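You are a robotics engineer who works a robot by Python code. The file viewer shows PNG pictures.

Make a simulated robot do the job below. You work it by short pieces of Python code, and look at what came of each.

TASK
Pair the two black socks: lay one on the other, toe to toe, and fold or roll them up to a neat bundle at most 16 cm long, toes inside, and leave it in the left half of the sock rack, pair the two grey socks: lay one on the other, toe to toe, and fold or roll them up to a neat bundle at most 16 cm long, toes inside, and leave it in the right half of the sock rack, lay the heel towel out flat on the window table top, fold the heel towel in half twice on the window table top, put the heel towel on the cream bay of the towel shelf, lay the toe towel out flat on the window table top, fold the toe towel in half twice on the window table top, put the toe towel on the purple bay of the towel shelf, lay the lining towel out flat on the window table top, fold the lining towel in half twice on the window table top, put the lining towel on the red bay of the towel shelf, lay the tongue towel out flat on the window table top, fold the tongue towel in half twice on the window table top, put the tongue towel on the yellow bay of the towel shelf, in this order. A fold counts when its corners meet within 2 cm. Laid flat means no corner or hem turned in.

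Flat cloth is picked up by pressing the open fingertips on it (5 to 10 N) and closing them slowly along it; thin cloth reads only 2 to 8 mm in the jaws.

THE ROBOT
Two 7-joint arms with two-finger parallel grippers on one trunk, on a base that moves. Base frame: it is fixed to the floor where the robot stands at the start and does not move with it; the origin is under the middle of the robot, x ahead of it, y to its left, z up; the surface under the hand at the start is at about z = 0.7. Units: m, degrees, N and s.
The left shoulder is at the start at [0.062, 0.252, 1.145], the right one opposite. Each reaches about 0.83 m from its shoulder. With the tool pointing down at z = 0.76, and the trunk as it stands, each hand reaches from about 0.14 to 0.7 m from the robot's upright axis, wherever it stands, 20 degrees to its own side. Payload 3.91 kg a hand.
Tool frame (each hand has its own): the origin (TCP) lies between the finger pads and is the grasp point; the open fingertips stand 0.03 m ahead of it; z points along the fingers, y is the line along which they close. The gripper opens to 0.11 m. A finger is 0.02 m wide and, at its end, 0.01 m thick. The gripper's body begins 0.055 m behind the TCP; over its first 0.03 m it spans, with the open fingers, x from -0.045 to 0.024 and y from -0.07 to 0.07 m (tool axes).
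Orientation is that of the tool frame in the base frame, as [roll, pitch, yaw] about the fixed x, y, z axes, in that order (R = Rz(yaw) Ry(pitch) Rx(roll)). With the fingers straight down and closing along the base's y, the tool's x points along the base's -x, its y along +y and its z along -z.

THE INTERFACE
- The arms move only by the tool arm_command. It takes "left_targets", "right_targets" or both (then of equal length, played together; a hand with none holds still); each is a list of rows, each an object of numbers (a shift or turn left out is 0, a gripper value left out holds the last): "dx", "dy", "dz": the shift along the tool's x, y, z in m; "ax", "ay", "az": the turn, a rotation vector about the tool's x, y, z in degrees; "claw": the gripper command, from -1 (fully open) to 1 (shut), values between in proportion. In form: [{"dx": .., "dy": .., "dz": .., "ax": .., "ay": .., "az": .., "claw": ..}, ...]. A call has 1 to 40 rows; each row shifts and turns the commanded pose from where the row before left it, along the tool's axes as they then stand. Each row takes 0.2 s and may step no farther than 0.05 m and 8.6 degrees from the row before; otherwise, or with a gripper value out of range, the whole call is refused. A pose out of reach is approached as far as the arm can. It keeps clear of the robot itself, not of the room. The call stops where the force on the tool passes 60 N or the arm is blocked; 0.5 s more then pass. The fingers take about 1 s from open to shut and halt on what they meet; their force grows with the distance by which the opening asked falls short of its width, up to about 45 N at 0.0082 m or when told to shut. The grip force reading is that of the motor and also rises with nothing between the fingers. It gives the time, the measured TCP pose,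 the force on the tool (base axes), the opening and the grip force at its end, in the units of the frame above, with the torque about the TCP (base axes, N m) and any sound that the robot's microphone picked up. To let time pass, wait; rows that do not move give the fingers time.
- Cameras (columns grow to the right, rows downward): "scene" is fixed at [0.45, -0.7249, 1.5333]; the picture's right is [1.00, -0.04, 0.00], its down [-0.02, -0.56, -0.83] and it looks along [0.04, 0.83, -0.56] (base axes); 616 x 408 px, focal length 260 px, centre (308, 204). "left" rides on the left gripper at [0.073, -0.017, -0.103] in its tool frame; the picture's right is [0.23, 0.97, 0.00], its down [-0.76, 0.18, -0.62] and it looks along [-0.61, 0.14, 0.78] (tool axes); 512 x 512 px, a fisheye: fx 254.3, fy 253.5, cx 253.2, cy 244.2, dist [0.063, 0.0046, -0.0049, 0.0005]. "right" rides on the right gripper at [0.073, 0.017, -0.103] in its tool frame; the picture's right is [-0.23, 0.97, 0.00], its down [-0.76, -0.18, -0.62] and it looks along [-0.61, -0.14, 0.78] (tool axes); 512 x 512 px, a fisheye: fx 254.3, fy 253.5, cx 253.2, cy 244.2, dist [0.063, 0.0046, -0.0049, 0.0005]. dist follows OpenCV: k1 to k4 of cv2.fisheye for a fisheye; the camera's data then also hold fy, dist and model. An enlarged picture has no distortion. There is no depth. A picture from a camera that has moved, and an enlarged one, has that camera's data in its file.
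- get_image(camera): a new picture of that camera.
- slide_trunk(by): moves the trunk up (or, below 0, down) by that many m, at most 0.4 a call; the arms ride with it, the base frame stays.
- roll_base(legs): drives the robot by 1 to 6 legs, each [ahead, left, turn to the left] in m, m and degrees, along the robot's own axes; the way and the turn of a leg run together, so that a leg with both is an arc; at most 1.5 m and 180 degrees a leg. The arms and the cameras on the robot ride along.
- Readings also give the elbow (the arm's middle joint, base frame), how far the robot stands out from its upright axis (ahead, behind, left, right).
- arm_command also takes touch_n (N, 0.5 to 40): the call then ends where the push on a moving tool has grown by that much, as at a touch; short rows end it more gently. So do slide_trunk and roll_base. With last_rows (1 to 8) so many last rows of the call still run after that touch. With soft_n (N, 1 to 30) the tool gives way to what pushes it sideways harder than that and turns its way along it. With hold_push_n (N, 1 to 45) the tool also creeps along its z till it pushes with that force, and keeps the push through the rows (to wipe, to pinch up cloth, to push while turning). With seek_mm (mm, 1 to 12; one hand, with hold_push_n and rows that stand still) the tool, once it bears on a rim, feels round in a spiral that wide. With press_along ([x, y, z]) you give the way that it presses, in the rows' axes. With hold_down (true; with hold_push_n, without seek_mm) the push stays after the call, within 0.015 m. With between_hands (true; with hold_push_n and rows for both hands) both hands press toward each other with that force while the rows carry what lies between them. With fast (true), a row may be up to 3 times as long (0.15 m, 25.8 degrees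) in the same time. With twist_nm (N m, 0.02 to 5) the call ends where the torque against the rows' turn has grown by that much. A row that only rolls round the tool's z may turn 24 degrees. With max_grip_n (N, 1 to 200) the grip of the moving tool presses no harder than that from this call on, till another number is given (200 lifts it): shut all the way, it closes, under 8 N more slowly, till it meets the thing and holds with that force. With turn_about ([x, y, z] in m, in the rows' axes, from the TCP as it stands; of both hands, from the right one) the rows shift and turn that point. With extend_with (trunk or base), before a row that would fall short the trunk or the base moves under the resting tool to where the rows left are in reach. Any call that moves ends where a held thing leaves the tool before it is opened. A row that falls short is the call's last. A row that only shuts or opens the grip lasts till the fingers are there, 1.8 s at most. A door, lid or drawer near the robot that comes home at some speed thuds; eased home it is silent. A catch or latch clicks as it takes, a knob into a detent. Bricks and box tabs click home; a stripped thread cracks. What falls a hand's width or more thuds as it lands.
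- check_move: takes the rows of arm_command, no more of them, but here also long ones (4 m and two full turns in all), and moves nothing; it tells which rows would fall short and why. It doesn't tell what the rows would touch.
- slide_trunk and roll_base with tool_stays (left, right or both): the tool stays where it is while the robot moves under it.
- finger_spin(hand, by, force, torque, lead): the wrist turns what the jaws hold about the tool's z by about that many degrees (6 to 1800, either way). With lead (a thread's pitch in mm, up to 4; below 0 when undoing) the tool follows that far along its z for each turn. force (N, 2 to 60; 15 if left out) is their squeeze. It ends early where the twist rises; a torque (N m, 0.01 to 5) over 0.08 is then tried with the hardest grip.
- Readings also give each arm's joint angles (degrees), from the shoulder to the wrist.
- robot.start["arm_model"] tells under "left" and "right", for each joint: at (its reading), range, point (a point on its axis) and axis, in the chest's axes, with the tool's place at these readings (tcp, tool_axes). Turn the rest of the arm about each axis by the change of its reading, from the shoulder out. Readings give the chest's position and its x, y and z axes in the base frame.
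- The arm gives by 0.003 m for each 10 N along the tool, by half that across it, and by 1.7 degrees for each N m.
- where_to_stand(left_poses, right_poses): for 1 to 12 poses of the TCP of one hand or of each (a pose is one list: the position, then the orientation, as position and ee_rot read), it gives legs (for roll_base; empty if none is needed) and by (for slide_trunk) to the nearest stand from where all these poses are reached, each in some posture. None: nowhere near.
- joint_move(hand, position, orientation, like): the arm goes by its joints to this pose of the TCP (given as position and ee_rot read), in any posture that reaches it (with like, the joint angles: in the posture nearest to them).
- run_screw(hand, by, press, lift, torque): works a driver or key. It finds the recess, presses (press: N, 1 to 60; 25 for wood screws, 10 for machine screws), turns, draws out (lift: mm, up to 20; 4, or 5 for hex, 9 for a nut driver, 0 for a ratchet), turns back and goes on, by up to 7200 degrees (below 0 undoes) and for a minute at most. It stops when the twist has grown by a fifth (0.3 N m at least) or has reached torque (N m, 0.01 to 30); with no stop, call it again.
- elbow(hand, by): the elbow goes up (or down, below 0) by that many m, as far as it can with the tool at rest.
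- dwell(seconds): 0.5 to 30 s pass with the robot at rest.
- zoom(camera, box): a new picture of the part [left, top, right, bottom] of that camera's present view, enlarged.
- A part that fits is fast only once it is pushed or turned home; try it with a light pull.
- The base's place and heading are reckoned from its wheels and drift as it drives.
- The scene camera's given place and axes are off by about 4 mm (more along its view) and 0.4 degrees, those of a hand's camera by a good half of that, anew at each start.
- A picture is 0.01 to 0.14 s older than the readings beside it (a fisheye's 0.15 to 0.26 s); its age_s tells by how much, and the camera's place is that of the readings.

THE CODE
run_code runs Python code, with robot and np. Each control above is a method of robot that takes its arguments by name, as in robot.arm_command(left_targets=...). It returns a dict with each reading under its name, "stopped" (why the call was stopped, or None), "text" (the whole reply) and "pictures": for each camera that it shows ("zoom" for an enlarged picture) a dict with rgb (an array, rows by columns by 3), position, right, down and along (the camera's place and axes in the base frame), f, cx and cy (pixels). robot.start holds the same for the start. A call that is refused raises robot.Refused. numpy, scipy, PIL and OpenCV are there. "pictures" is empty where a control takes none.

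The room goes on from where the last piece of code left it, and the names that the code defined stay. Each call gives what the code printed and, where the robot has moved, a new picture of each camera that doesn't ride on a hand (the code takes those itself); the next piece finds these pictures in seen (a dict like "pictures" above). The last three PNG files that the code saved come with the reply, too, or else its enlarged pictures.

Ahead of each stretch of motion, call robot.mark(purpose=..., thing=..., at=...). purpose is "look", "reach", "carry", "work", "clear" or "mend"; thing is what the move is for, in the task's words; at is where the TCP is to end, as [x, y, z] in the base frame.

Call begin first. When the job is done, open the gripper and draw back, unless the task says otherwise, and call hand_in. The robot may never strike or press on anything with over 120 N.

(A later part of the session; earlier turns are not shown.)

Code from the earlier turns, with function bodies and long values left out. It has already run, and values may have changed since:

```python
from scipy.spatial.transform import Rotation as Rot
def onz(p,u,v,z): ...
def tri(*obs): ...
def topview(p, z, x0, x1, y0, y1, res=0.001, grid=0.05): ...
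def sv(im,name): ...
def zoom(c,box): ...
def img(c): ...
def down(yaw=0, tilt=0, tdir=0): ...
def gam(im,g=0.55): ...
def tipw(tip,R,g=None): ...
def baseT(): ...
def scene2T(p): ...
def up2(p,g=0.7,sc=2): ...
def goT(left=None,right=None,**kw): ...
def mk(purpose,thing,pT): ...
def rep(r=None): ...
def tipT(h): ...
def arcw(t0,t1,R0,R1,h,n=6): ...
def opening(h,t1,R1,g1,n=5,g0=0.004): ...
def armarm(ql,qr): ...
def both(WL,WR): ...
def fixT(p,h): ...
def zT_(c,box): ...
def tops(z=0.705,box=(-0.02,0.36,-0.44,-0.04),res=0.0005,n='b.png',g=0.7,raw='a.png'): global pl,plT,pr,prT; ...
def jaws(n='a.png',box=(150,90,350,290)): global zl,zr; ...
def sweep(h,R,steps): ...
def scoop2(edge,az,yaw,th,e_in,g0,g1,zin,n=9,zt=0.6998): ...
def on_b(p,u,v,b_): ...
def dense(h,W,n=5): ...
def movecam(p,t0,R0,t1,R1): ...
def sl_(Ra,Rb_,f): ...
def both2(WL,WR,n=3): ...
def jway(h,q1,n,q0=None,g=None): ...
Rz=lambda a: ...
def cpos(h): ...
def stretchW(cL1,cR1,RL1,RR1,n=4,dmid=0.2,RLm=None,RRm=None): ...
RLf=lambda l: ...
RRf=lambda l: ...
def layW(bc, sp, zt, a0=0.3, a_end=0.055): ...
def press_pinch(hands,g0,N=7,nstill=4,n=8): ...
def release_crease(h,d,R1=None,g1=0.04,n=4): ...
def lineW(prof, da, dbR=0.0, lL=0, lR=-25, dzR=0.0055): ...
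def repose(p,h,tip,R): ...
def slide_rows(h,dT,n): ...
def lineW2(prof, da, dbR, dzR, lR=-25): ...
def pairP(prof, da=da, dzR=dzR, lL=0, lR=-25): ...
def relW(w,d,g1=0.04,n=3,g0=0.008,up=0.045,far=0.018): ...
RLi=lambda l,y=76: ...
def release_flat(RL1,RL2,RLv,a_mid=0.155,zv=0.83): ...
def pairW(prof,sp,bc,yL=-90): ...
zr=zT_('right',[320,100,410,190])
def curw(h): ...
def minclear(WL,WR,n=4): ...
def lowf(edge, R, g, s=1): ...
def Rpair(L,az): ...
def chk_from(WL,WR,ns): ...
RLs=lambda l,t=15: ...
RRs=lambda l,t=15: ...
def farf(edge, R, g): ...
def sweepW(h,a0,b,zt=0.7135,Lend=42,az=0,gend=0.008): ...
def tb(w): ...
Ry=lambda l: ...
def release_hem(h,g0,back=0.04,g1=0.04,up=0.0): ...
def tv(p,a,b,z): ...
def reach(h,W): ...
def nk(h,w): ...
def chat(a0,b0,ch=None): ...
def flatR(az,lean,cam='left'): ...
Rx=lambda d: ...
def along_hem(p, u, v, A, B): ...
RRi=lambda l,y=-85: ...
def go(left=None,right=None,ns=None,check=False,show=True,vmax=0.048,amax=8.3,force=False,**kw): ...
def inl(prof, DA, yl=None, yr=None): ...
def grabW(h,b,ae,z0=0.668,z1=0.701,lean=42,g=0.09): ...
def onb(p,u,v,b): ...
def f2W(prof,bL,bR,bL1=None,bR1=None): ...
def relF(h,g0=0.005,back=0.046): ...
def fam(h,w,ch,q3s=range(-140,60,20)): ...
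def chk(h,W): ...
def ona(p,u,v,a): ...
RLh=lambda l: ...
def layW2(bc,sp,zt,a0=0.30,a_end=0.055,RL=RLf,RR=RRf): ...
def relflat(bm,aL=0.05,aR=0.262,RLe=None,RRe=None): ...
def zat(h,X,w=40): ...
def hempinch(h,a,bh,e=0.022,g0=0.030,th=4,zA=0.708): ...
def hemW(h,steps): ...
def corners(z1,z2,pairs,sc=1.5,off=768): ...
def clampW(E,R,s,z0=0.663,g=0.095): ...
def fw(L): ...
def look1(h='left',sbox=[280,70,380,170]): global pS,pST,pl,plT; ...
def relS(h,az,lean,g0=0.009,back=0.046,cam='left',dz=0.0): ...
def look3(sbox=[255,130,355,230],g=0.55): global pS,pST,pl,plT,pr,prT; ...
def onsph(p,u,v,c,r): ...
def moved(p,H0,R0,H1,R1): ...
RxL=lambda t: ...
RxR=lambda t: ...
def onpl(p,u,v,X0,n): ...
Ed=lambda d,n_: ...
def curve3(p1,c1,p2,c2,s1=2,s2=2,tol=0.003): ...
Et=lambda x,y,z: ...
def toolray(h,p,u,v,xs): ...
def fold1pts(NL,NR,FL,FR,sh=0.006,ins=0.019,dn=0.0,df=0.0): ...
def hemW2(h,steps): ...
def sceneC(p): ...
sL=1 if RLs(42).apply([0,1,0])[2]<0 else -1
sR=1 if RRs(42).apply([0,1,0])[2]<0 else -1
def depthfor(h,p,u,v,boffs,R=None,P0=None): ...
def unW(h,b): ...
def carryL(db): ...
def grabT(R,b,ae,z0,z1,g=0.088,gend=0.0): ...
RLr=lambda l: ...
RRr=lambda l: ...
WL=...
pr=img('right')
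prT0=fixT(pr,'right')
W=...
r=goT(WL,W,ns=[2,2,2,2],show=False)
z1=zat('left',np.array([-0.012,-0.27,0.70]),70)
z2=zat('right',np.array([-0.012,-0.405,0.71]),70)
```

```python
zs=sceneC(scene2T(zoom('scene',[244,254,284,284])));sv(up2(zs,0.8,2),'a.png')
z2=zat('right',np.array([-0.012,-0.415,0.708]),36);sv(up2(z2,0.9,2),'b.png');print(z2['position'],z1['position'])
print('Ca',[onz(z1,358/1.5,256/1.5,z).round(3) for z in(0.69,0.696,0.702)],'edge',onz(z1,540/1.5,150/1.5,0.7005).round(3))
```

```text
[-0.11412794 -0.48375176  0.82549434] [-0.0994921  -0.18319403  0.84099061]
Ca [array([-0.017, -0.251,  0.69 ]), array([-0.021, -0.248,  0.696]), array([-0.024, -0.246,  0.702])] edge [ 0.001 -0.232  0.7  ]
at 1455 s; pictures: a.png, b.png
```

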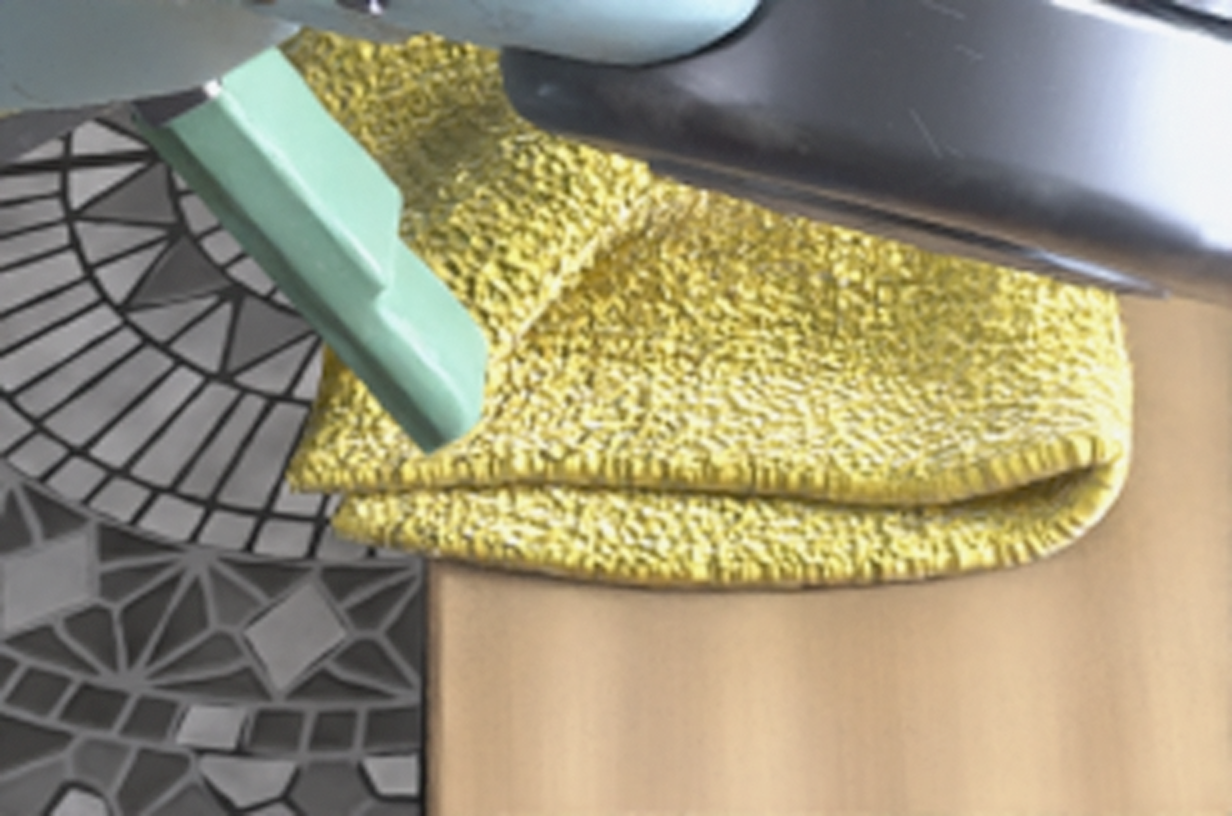

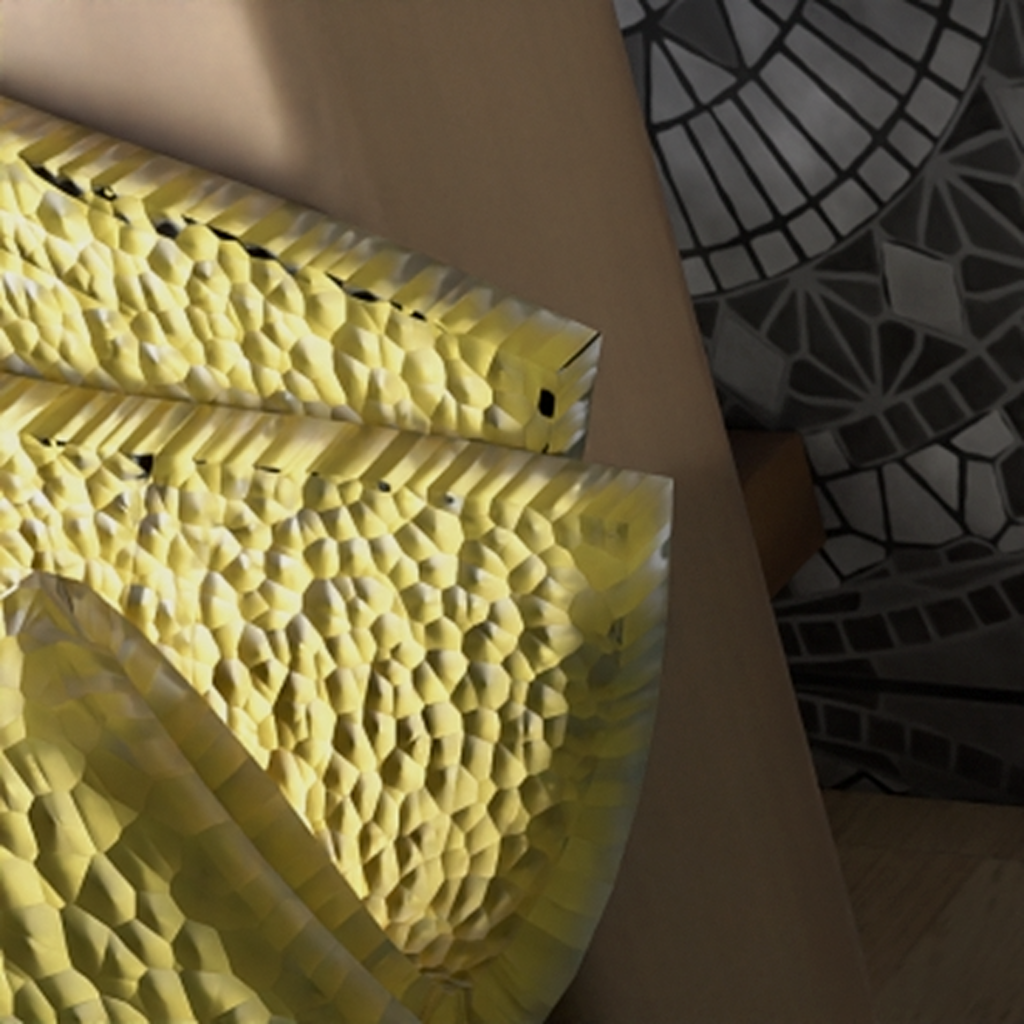

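```python
print('Cb',tri((z2,672/2,480/2),(zs,288/2,490/2)),'Cc',tri((z2,600/2,335/2),(zs,333/2,527/2)))
print('edge scene',onz(zs,428/2,600/2,0.7005),'edge hand',onz(z2,330/2,150/2,0.7005))
for uv in[(655,700),(600,930),(550,1020)]: print(uv,[onz(z2,uv[0]/2,uv[1]/2,z).round(3) for z in(0.706,0.71,0.714)])
for uv in[(587,450)]: print(uv,[onz(z2,uv[0]/2,uv[1]/2,z).round(3) for z in(0.701,0.704)])
```

```text
Cb (array([-0.0184, -0.4154,  0.7039]), [0.0001, 0.0001]) Cc (array([-0.0123, -0.4201,  0.6991]), [0.0004, 0.0004])
edge scene [ 0.00225238 -0.437296    0.7005    ] edge hand [-5.44535325e-04 -4.31087074e-01  7.00500000e-01]
(655, 700) [array([-0.015, -0.404,  0.706]), array([-0.019, -0.407,  0.71 ]), array([-0.022, -0.409,  0.714])]
(600, 930) [array([-0.007, -0.389,  0.706]), array([-0.011, -0.392,  0.71 ]), array([-0.015, -0.396,  0.714])]
(550, 1020) [array([-0.002, -0.383,  0.706]), array([-0.006, -0.386,  0.71 ]), array([-0.009, -0.389,  0.714])]
(587, 450) [array([-0.011, -0.415,  0.701]), array([-0.014, -0.417,  0.704])]
at 1455 s; pictures: none, as the robot has not moved
```

```python
for uv in[(520,482),(650,484),(800,497),(900,505)]: print('upper',onz(zs,uv[0]/2,uv[1]/2,0.706).round(3))
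for uv in[(520,572),(650,585),(800,587),(900,580)]: print('lower',onz(zs,uv[0]/2,uv[1]/2,0.7005).round(3))
print([onz(z2,u/2,v/2,0.7005).round(3) for u,v in((0,95),(250,190))],[onz(z2,u/2,v/2,0.707).round(3) for u,v in((0,372),(250,410))])
```

```text
upper [ 0.017 -0.421  0.706]
upper [ 0.036 -0.425  0.706]
upper [ 0.058 -0.431  0.706]
upper [ 0.073 -0.435  0.706]
lower [ 0.016 -0.434  0.7  ]
lower [ 0.035 -0.44   0.701]
lower [ 0.057 -0.444  0.7  ]
lower [ 0.072 -0.445  0.7  ]
[array([ 0.02 , -0.434,  0.7  ]), array([ 0.005, -0.429,  0.7  ])] [array([ 0.02 , -0.422,  0.707]), array([ 0.004, -0.42 ,  0.707])]
at 1455 s; pictures: none, as the robot has not moved
```

```python
WL=grabT(RLs(42,0),-0.2615,-0.003,0.668,0.705,g=0.088);WL[0]=lowf((-0.04,-0.26,0.676),RLs(40,0),0.088,sL)
Rn=RRs(5,-8);c=curw('right')
P1=[tipw((-0.03,-0.44,0.735),RRs(20,-10),0.04),tipw((-0.008,-0.446,0.742),RRs(12,-10),0.0),tipw((0.02,-0.447,0.738),RRs(7,-9)),tipw((0.038,-0.444,0.725),Rn),tipw((0.04,-0.4425,0.712),Rn),tipw((0.04,-0.4425,0.705),Rn)]
WR=P1+[P1[-1]]*3
goT(WL,WR,ns=[2,2]+[1]*6+[2],check=True);minclear(WL,WR,2)
```

```text
[2, 2, 1, 1, 1, 1, 1, 1, 2] every row is in reach
armarm (0.045, 'fore', 'fore', 0) L (0.007, 'finger/top', 3) R (0.032, 'finger/top', 11) err 0
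at 1455 s; pictures: scene
```

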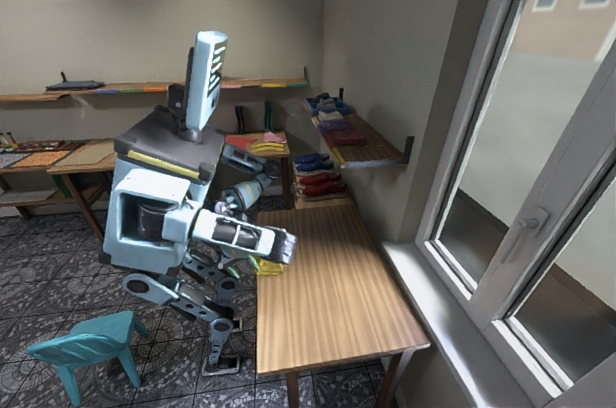

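```python
mk('reach','tongue towel',WL[-1][0])
r=goT(WL,WR,ns=[2,2]+[1]*6+[2],show=False);rep(r)
jaws(box=(150,90,350,290))
```

```text
t 1458.3 stop None
  left tip [-0.001 -0.261  0.707] gap 0.0042 F [0.2, -0.1, 0.4] q [87.8, 2.8, -134.4, 129.1, 12.6, -114.0, 50.9] (0.038, 'finger/top')
  right tip [ 0.038 -0.441  0.707] gap 0.0001 F [-0.6, 0.4, 0.4] q [106.2, 23.0, -122.9, 126.5, 56.3, -77.3, 22.5] (0.033, 'finger/top')
at 1458 s; pictures: scene, a.png
```

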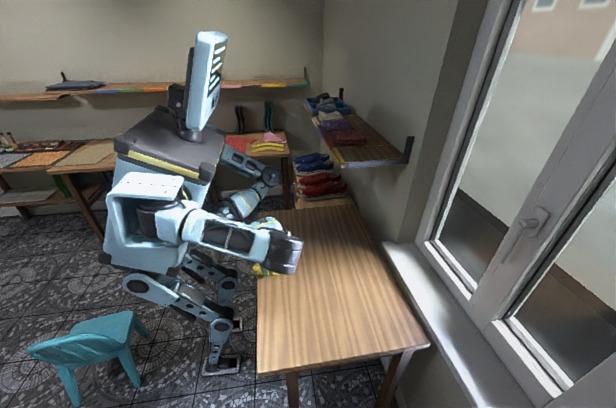

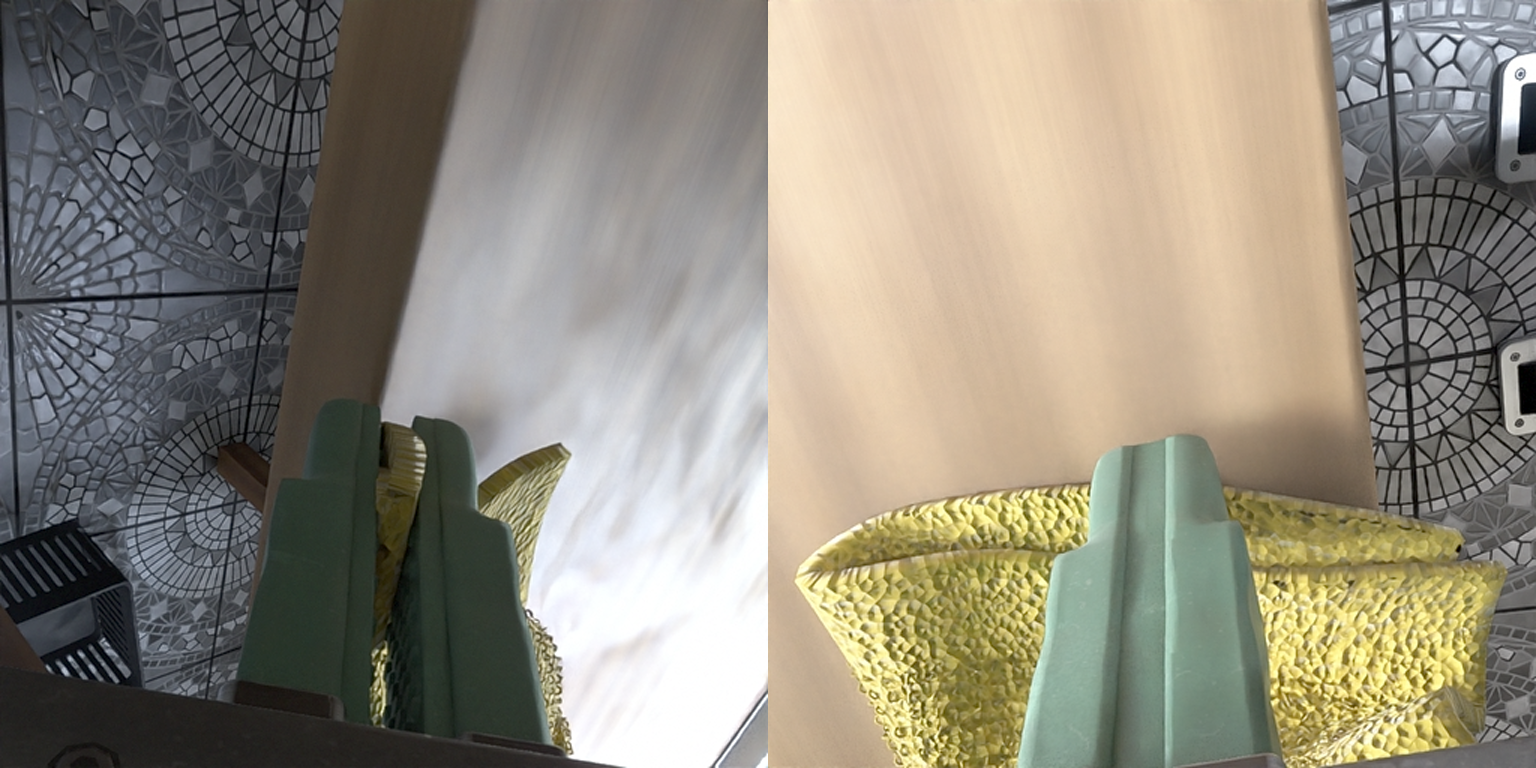

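```python
import time
print(baseT(), tipT('left'), tipT('right'))
```

```text
[np.float64(-0.26622596735275106), np.float64(-0.3135741218748336), np.float64(-1.0000000000000009)] [-0.00083862 -0.26125349  0.70724076] [ 0.03840602 -0.44108265  0.70709085]
at 1458 s; pictures: none, as the robot has not moved
```

```python
look3(sbox=[270,140,390,240],g=0.6); jaws('c.png')
```

```text
at 1458 s; pictures: a.png, b.png, c.png
```

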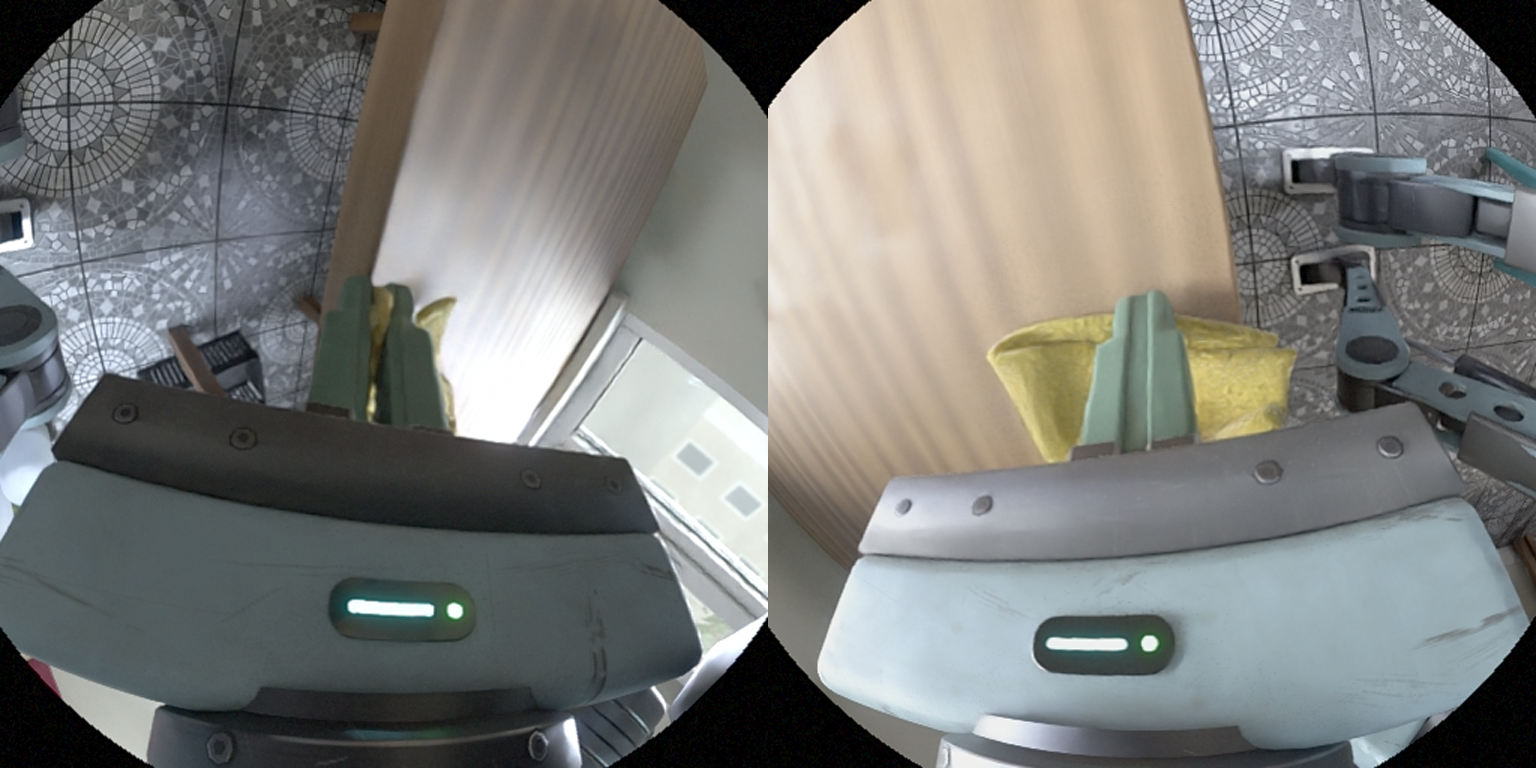

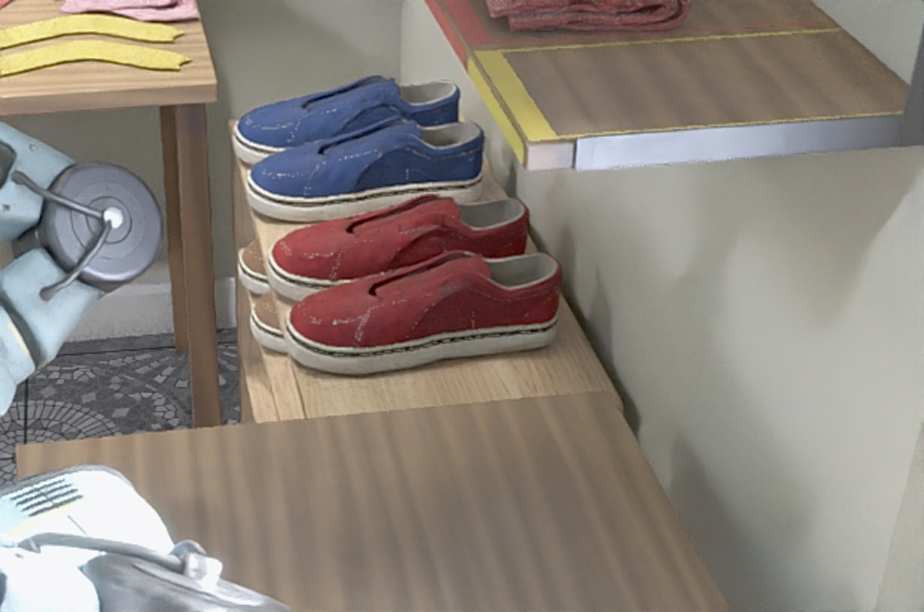

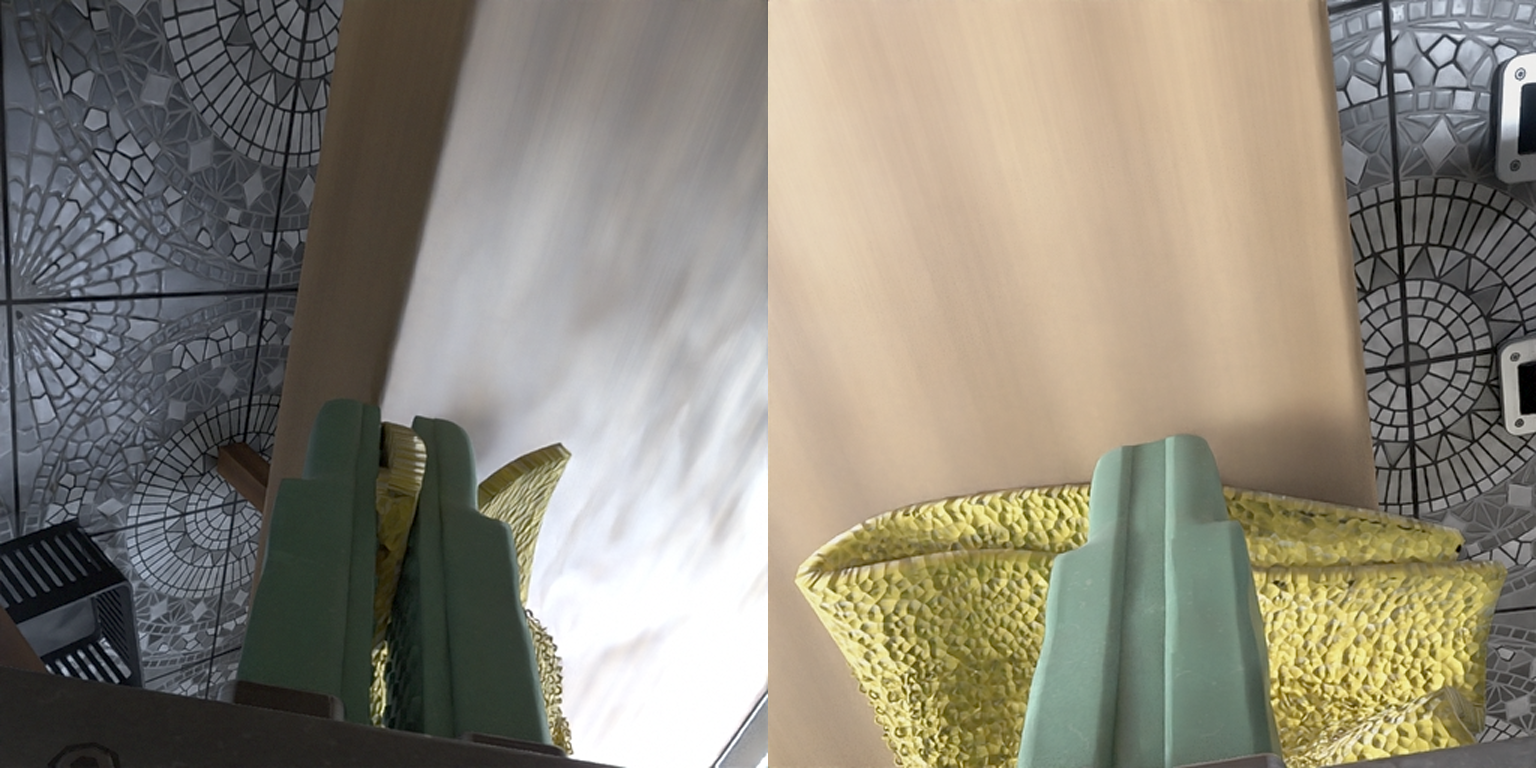

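```python
z1=zT_('left',[220,175,300,285]); z2=zoom('scene',[230,220,380,350])
print(z1['rgb'].shape,z2['rgb'].shape)
sv(up2(z1,0.5,1.5),'a.png'); sv(up2(z2,0.7,1.5),'b.png')
```

```text
(512, 512, 3) (408, 616, 3)
at 1458 s; pictures: a.png, b.png
```

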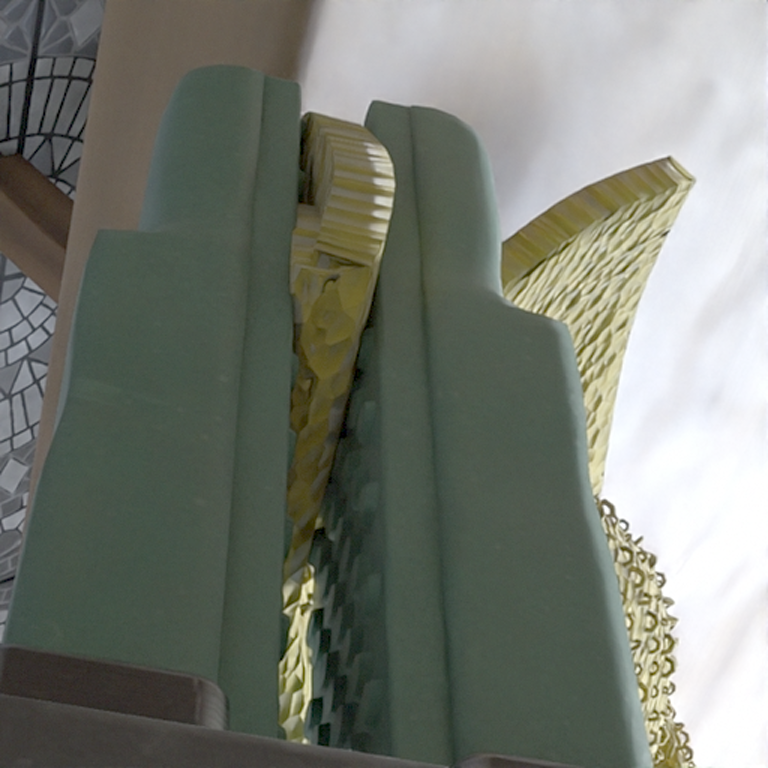

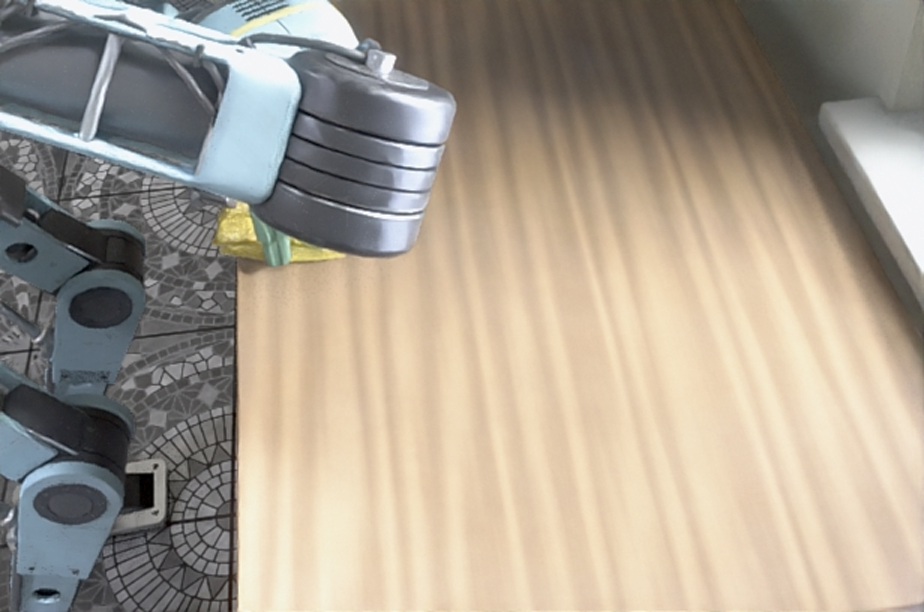

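```python
mk('work','tongue towel',tipw((0.038,-0.441,0.704),RRs(5,-8))[0])
r=goT(None,[tipw((0.038,-0.441,0.7042),RRs(5,-8))],ns=[2],show=False); rep(r)
WL=[tipw((-0.003,-0.245,0.713),RLs(42,0)),tipw((-0.004,-0.200,0.719),RLs(42,0))]
WR=[tipw((0.036,-0.455,0.7042),RRs(5,-8)),tipw((0.028,-0.500,0.7042),RRs(5,-8))]
goT(WL,WR,ns=[2,4],check=True); print(minclear(WL,WR) if False else '')
```

```text
t 1459.1 stop None
  left tip [-0.001 -0.261  0.707] gap 0.0042 F [0.4, 0.6, 0.9] q [87.8, 2.8, -134.4, 129.1, 12.6, -113.9, 50.9] (0.038, 'finger/top')
  right tip [ 0.038 -0.442  0.705] gap 0.0001 F [0.3, -0.6, 3.3] q [105.8, 23.3, -123.1, 126.7, 55.1, -77.2, 23.5] (0.031, 'finger/top')
[2, 4] every row is in reach
at 1459 s; pictures: scene
```

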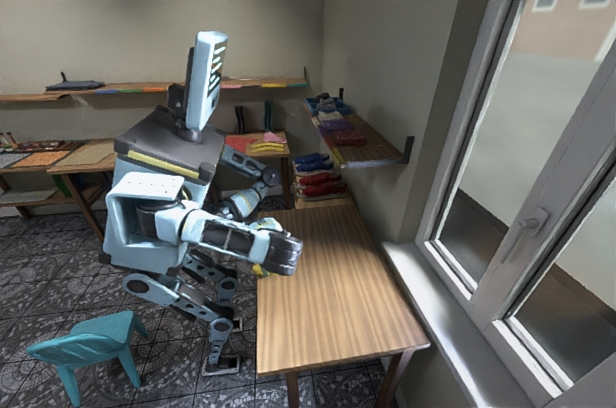

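```python
mk('work','tongue towel',WL[-1][0])
r=goT(WL,WR,ns=[2,5],show=False); rep(r)
look3(sbox=[230,220,330,300],g=0.6); jaws('c.png')
```

```text
t 1461.0 stop None
  left tip [-0.003 -0.2    0.718] gap 0.0042 F [-0.8, -1.8, 0.4] q [90.8, 10.2, -141.5, 137.4, 6.8, -114.4, 54.3] (0.046, 'finger/top')
  right tip [ 0.027 -0.501  0.704] gap 0.0001 F [-1.0, 2.4, 5.5] q [106.3, 34.2, -127.0, 132.4, 49.2, -75.9, 19.5] (0.03, 'finger/top')
at 1461 s; pictures: scene, a.png, b.png, c.png
```

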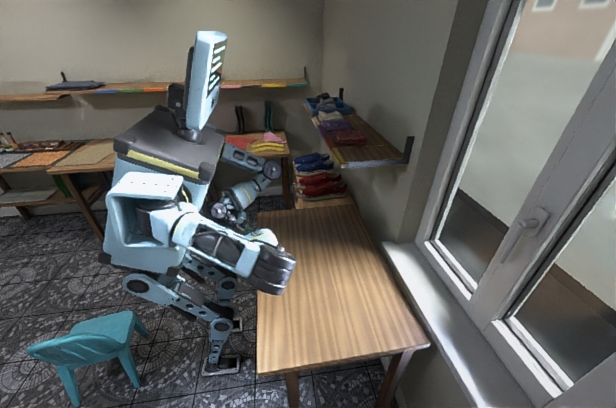

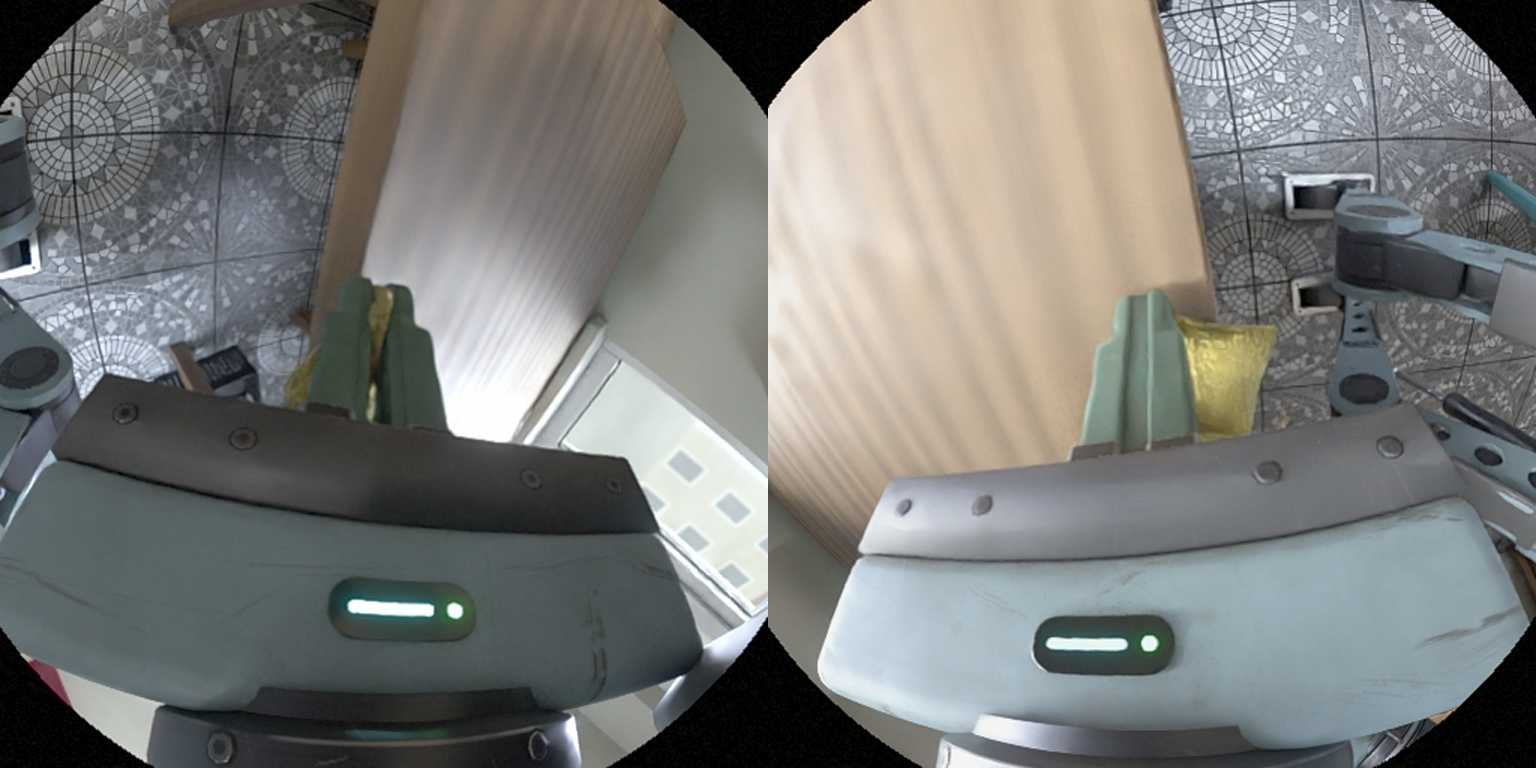

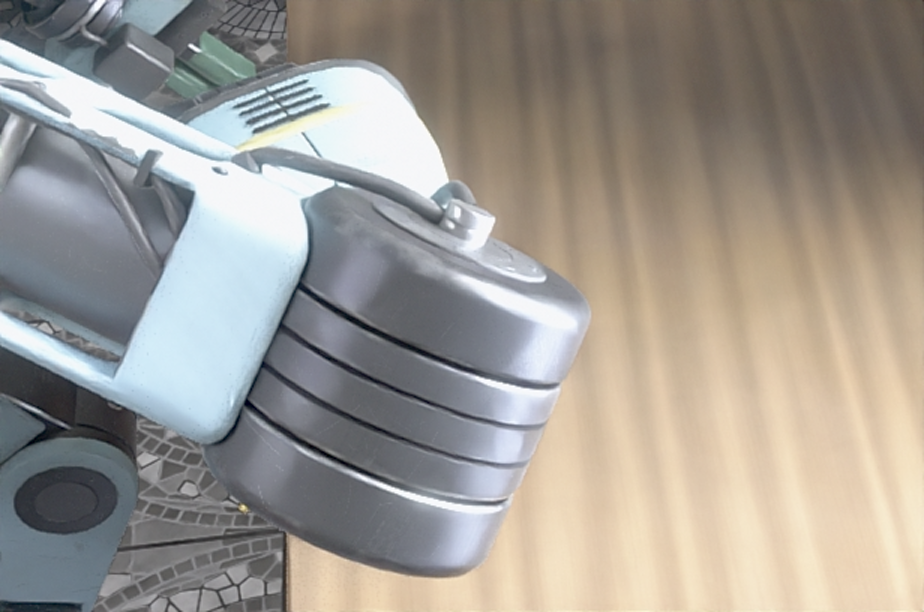

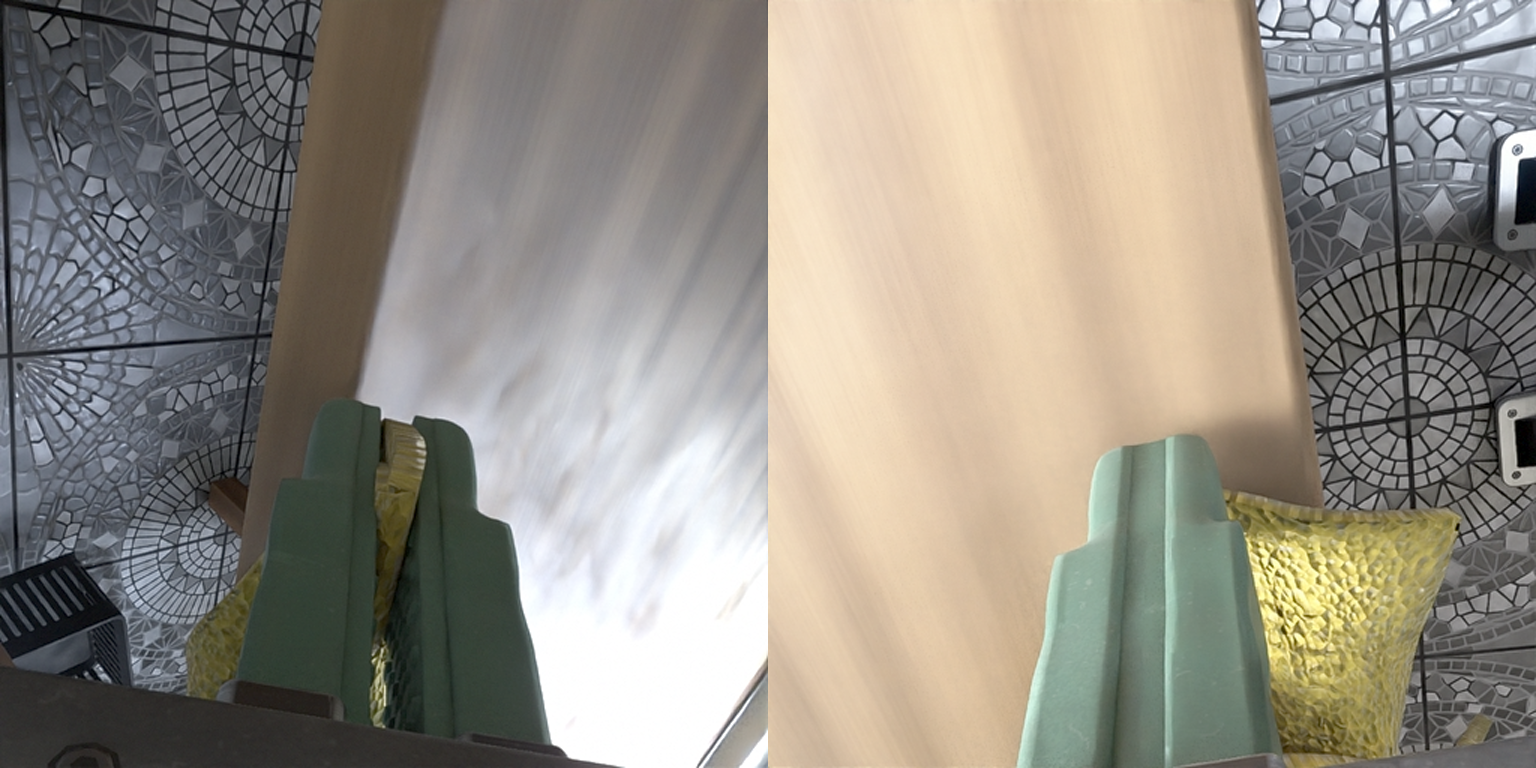

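```python
z1=zT_('right',[290,200,380,300]); sv(up2(z1,0.6,1.5),'a.png')
print(onz(zr,(1453-768)/1.5,515/1.5,0.703), onz(zr,(1480-768)/1.5,718/1.5,0.703))
```

```text
[-0.02495421 -0.48350258  0.703     ] [-0.02809323 -0.43608259  0.703     ]
at 1461 s; pictures: a.png
```

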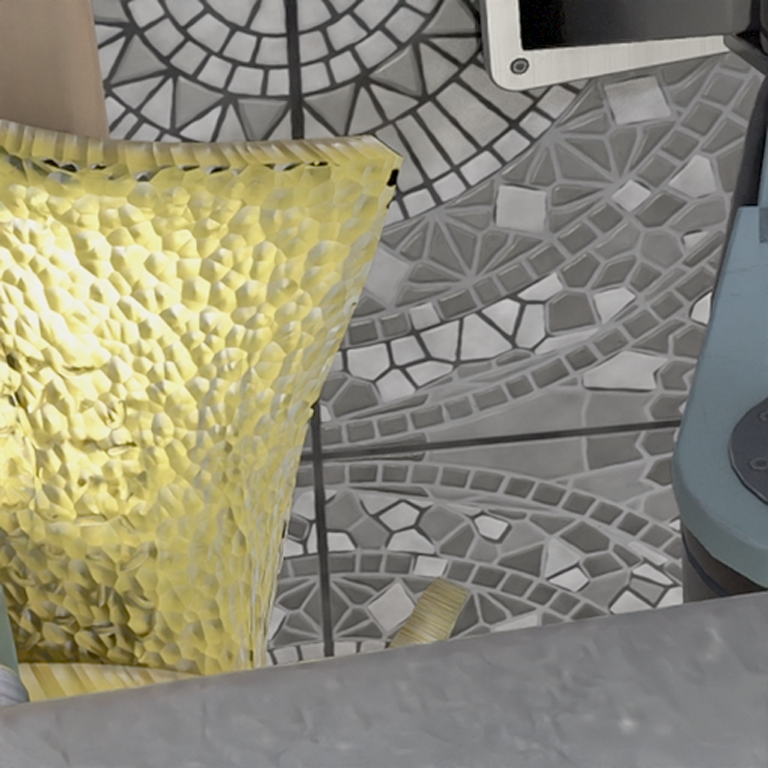

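```python
WR=[tipw((0.024,-0.497,0.735),RRs(10,-5),0.03),tipw((0.0,-0.47,0.765),RRs(24,0),0.088),lowf((-0.058,-0.435,0.725),RRs(36,2),0.088,sR)]
minclear(None,WR); goT(None,WR,ns=[2,2,3],check=True)
mk('reach','tongue towel',WR[-1][0])
r=goT(None,WR,ns=[2,2,3],show=False); rep(r)
look3(sbox=[230,220,330,300],g=0.6); jaws('c.png',box=(130,110,370,300))
```

```text
armarm (0.136, 'fore', 'fore', 11) L (0.046, 'finger/top', 0) R (0.038, 'finger/top', 0) err 2.939
[2, 2, 3] right hand would fall short: row 3, 4, 5, 6 (row 3: joint 4 at its end (1 is at the shoulder); short by 0.008 m and 2.0 degrees; the last pose is in reach with the trunk moved by 0.05 m; with extend_with the robot looks for a place from which the rows are in reach)
Traceback (most recent call last):
  File "code748", line 4, in <module>
    r=goT(None,WR,ns=[2,2,3],show=False); rep(r)
  File "code191", line 8, in goT
    def goT(left=None,right=None,**kw): return go(left=TW(left) if left else None,right=TW(right) if right else None,**kw)
                                               ~~^^^^^^^^^^^^^^^^^^^^^^^^^^^^^^^^^^^^^^^^^^^^^^^^^^^^^^^^^^^^^^^^^^^^^^^^^
  File "code462", line 17, in go
    if 'every row is in reach' not in t and not force: raise RuntimeError(t)
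                                                       ^^^^^^^^^^^^^^^^^^^^^
RuntimeError: right hand would fall short: row 3, 4, 5, 6 (row 3: joint 4 at its end (1 is at the shoulder); short by 0.008 m and 2.0 degrees; the last pose is in reach with the trunk moved by 0.05 m; with extend_with the robot looks for a place from which the rows are in reach)
at 1461 s; pictures: scene
```

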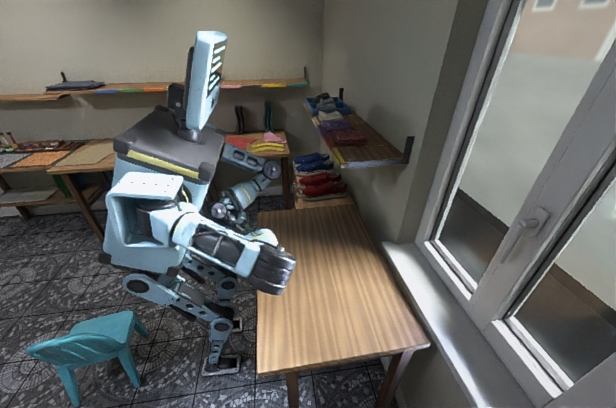

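```python
for t in(-8,-4):
    WR=[tipw((0.024,-0.495,0.728),RRs(8,-8),0.03),tipw((-0.004,-0.465,0.742),RRs(20,t),0.088),lowf((-0.058,-0.435,0.70),RRs(38,t+3),0.088,sR)]
    minclear(None,WR); goT(None,WR,ns=[2,2,3],check=True)
```

```text
armarm (0.116, 'fore', 'fore', 11) L (0.046, 'finger/top', 0) R (0.036, 'finger/top', 0) err 0
[2, 2, 3] every row is in reach
armarm (0.132, 'fore', 'fore', 11) L (0.046, 'finger/top', 0) R (0.036, 'finger/top', 0) err 0.458
[2, 2, 3] right hand would fall short: row 4, 5 (row 4: joint 4 at its end (1 is at the shoulder); short by 0.005 m and 1.0 degrees; another posture of the arm reaches the last pose; with extend_with the robot looks for a place from which the rows are in reach)
at 1461 s; pictures: scene
```

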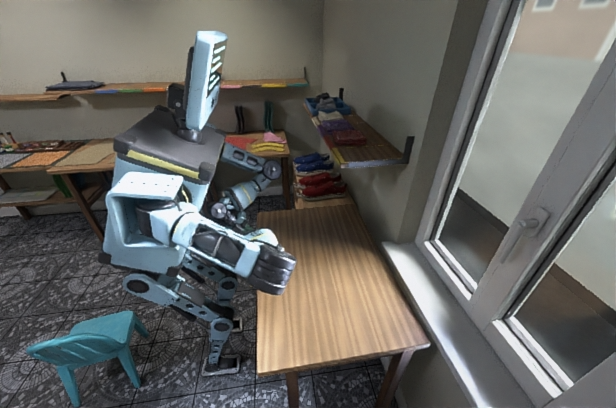

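```python
t=-8
WR=[tipw((0.024,-0.495,0.728),RRs(8,-8),0.03),tipw((-0.004,-0.465,0.742),RRs(20,t),0.088),lowf((-0.058,-0.435,0.70),RRs(38,t+3),0.088,sR)]
mk('reach','tongue towel',WR[-1][0])
r=goT(None,WR,ns=[2,2,3],show=False); rep(r)
look3(sbox=[230,220,330,300],g=0.6); jaws('c.png',box=(130,110,370,300))
```

```text
t 1463.0 stop None
  left tip [-0.004 -0.2    0.718] gap 0.0042 F [0.1, 0.0, -0.4] q [90.9, 10.3, -141.5, 137.6, 6.8, -114.6, 54.3] (0.046, 'finger/top')
  right tip [-0.022 -0.432  0.725] gap 0.0879 F [-0.2, -0.6, -0.5] q [93.7, 4.0, -140.1, 138.3, 20.9, -115.5, 59.9] (0.063, 'finger/top')
at 1466 s; pictures: scene, a.png, b.png, c.png
```

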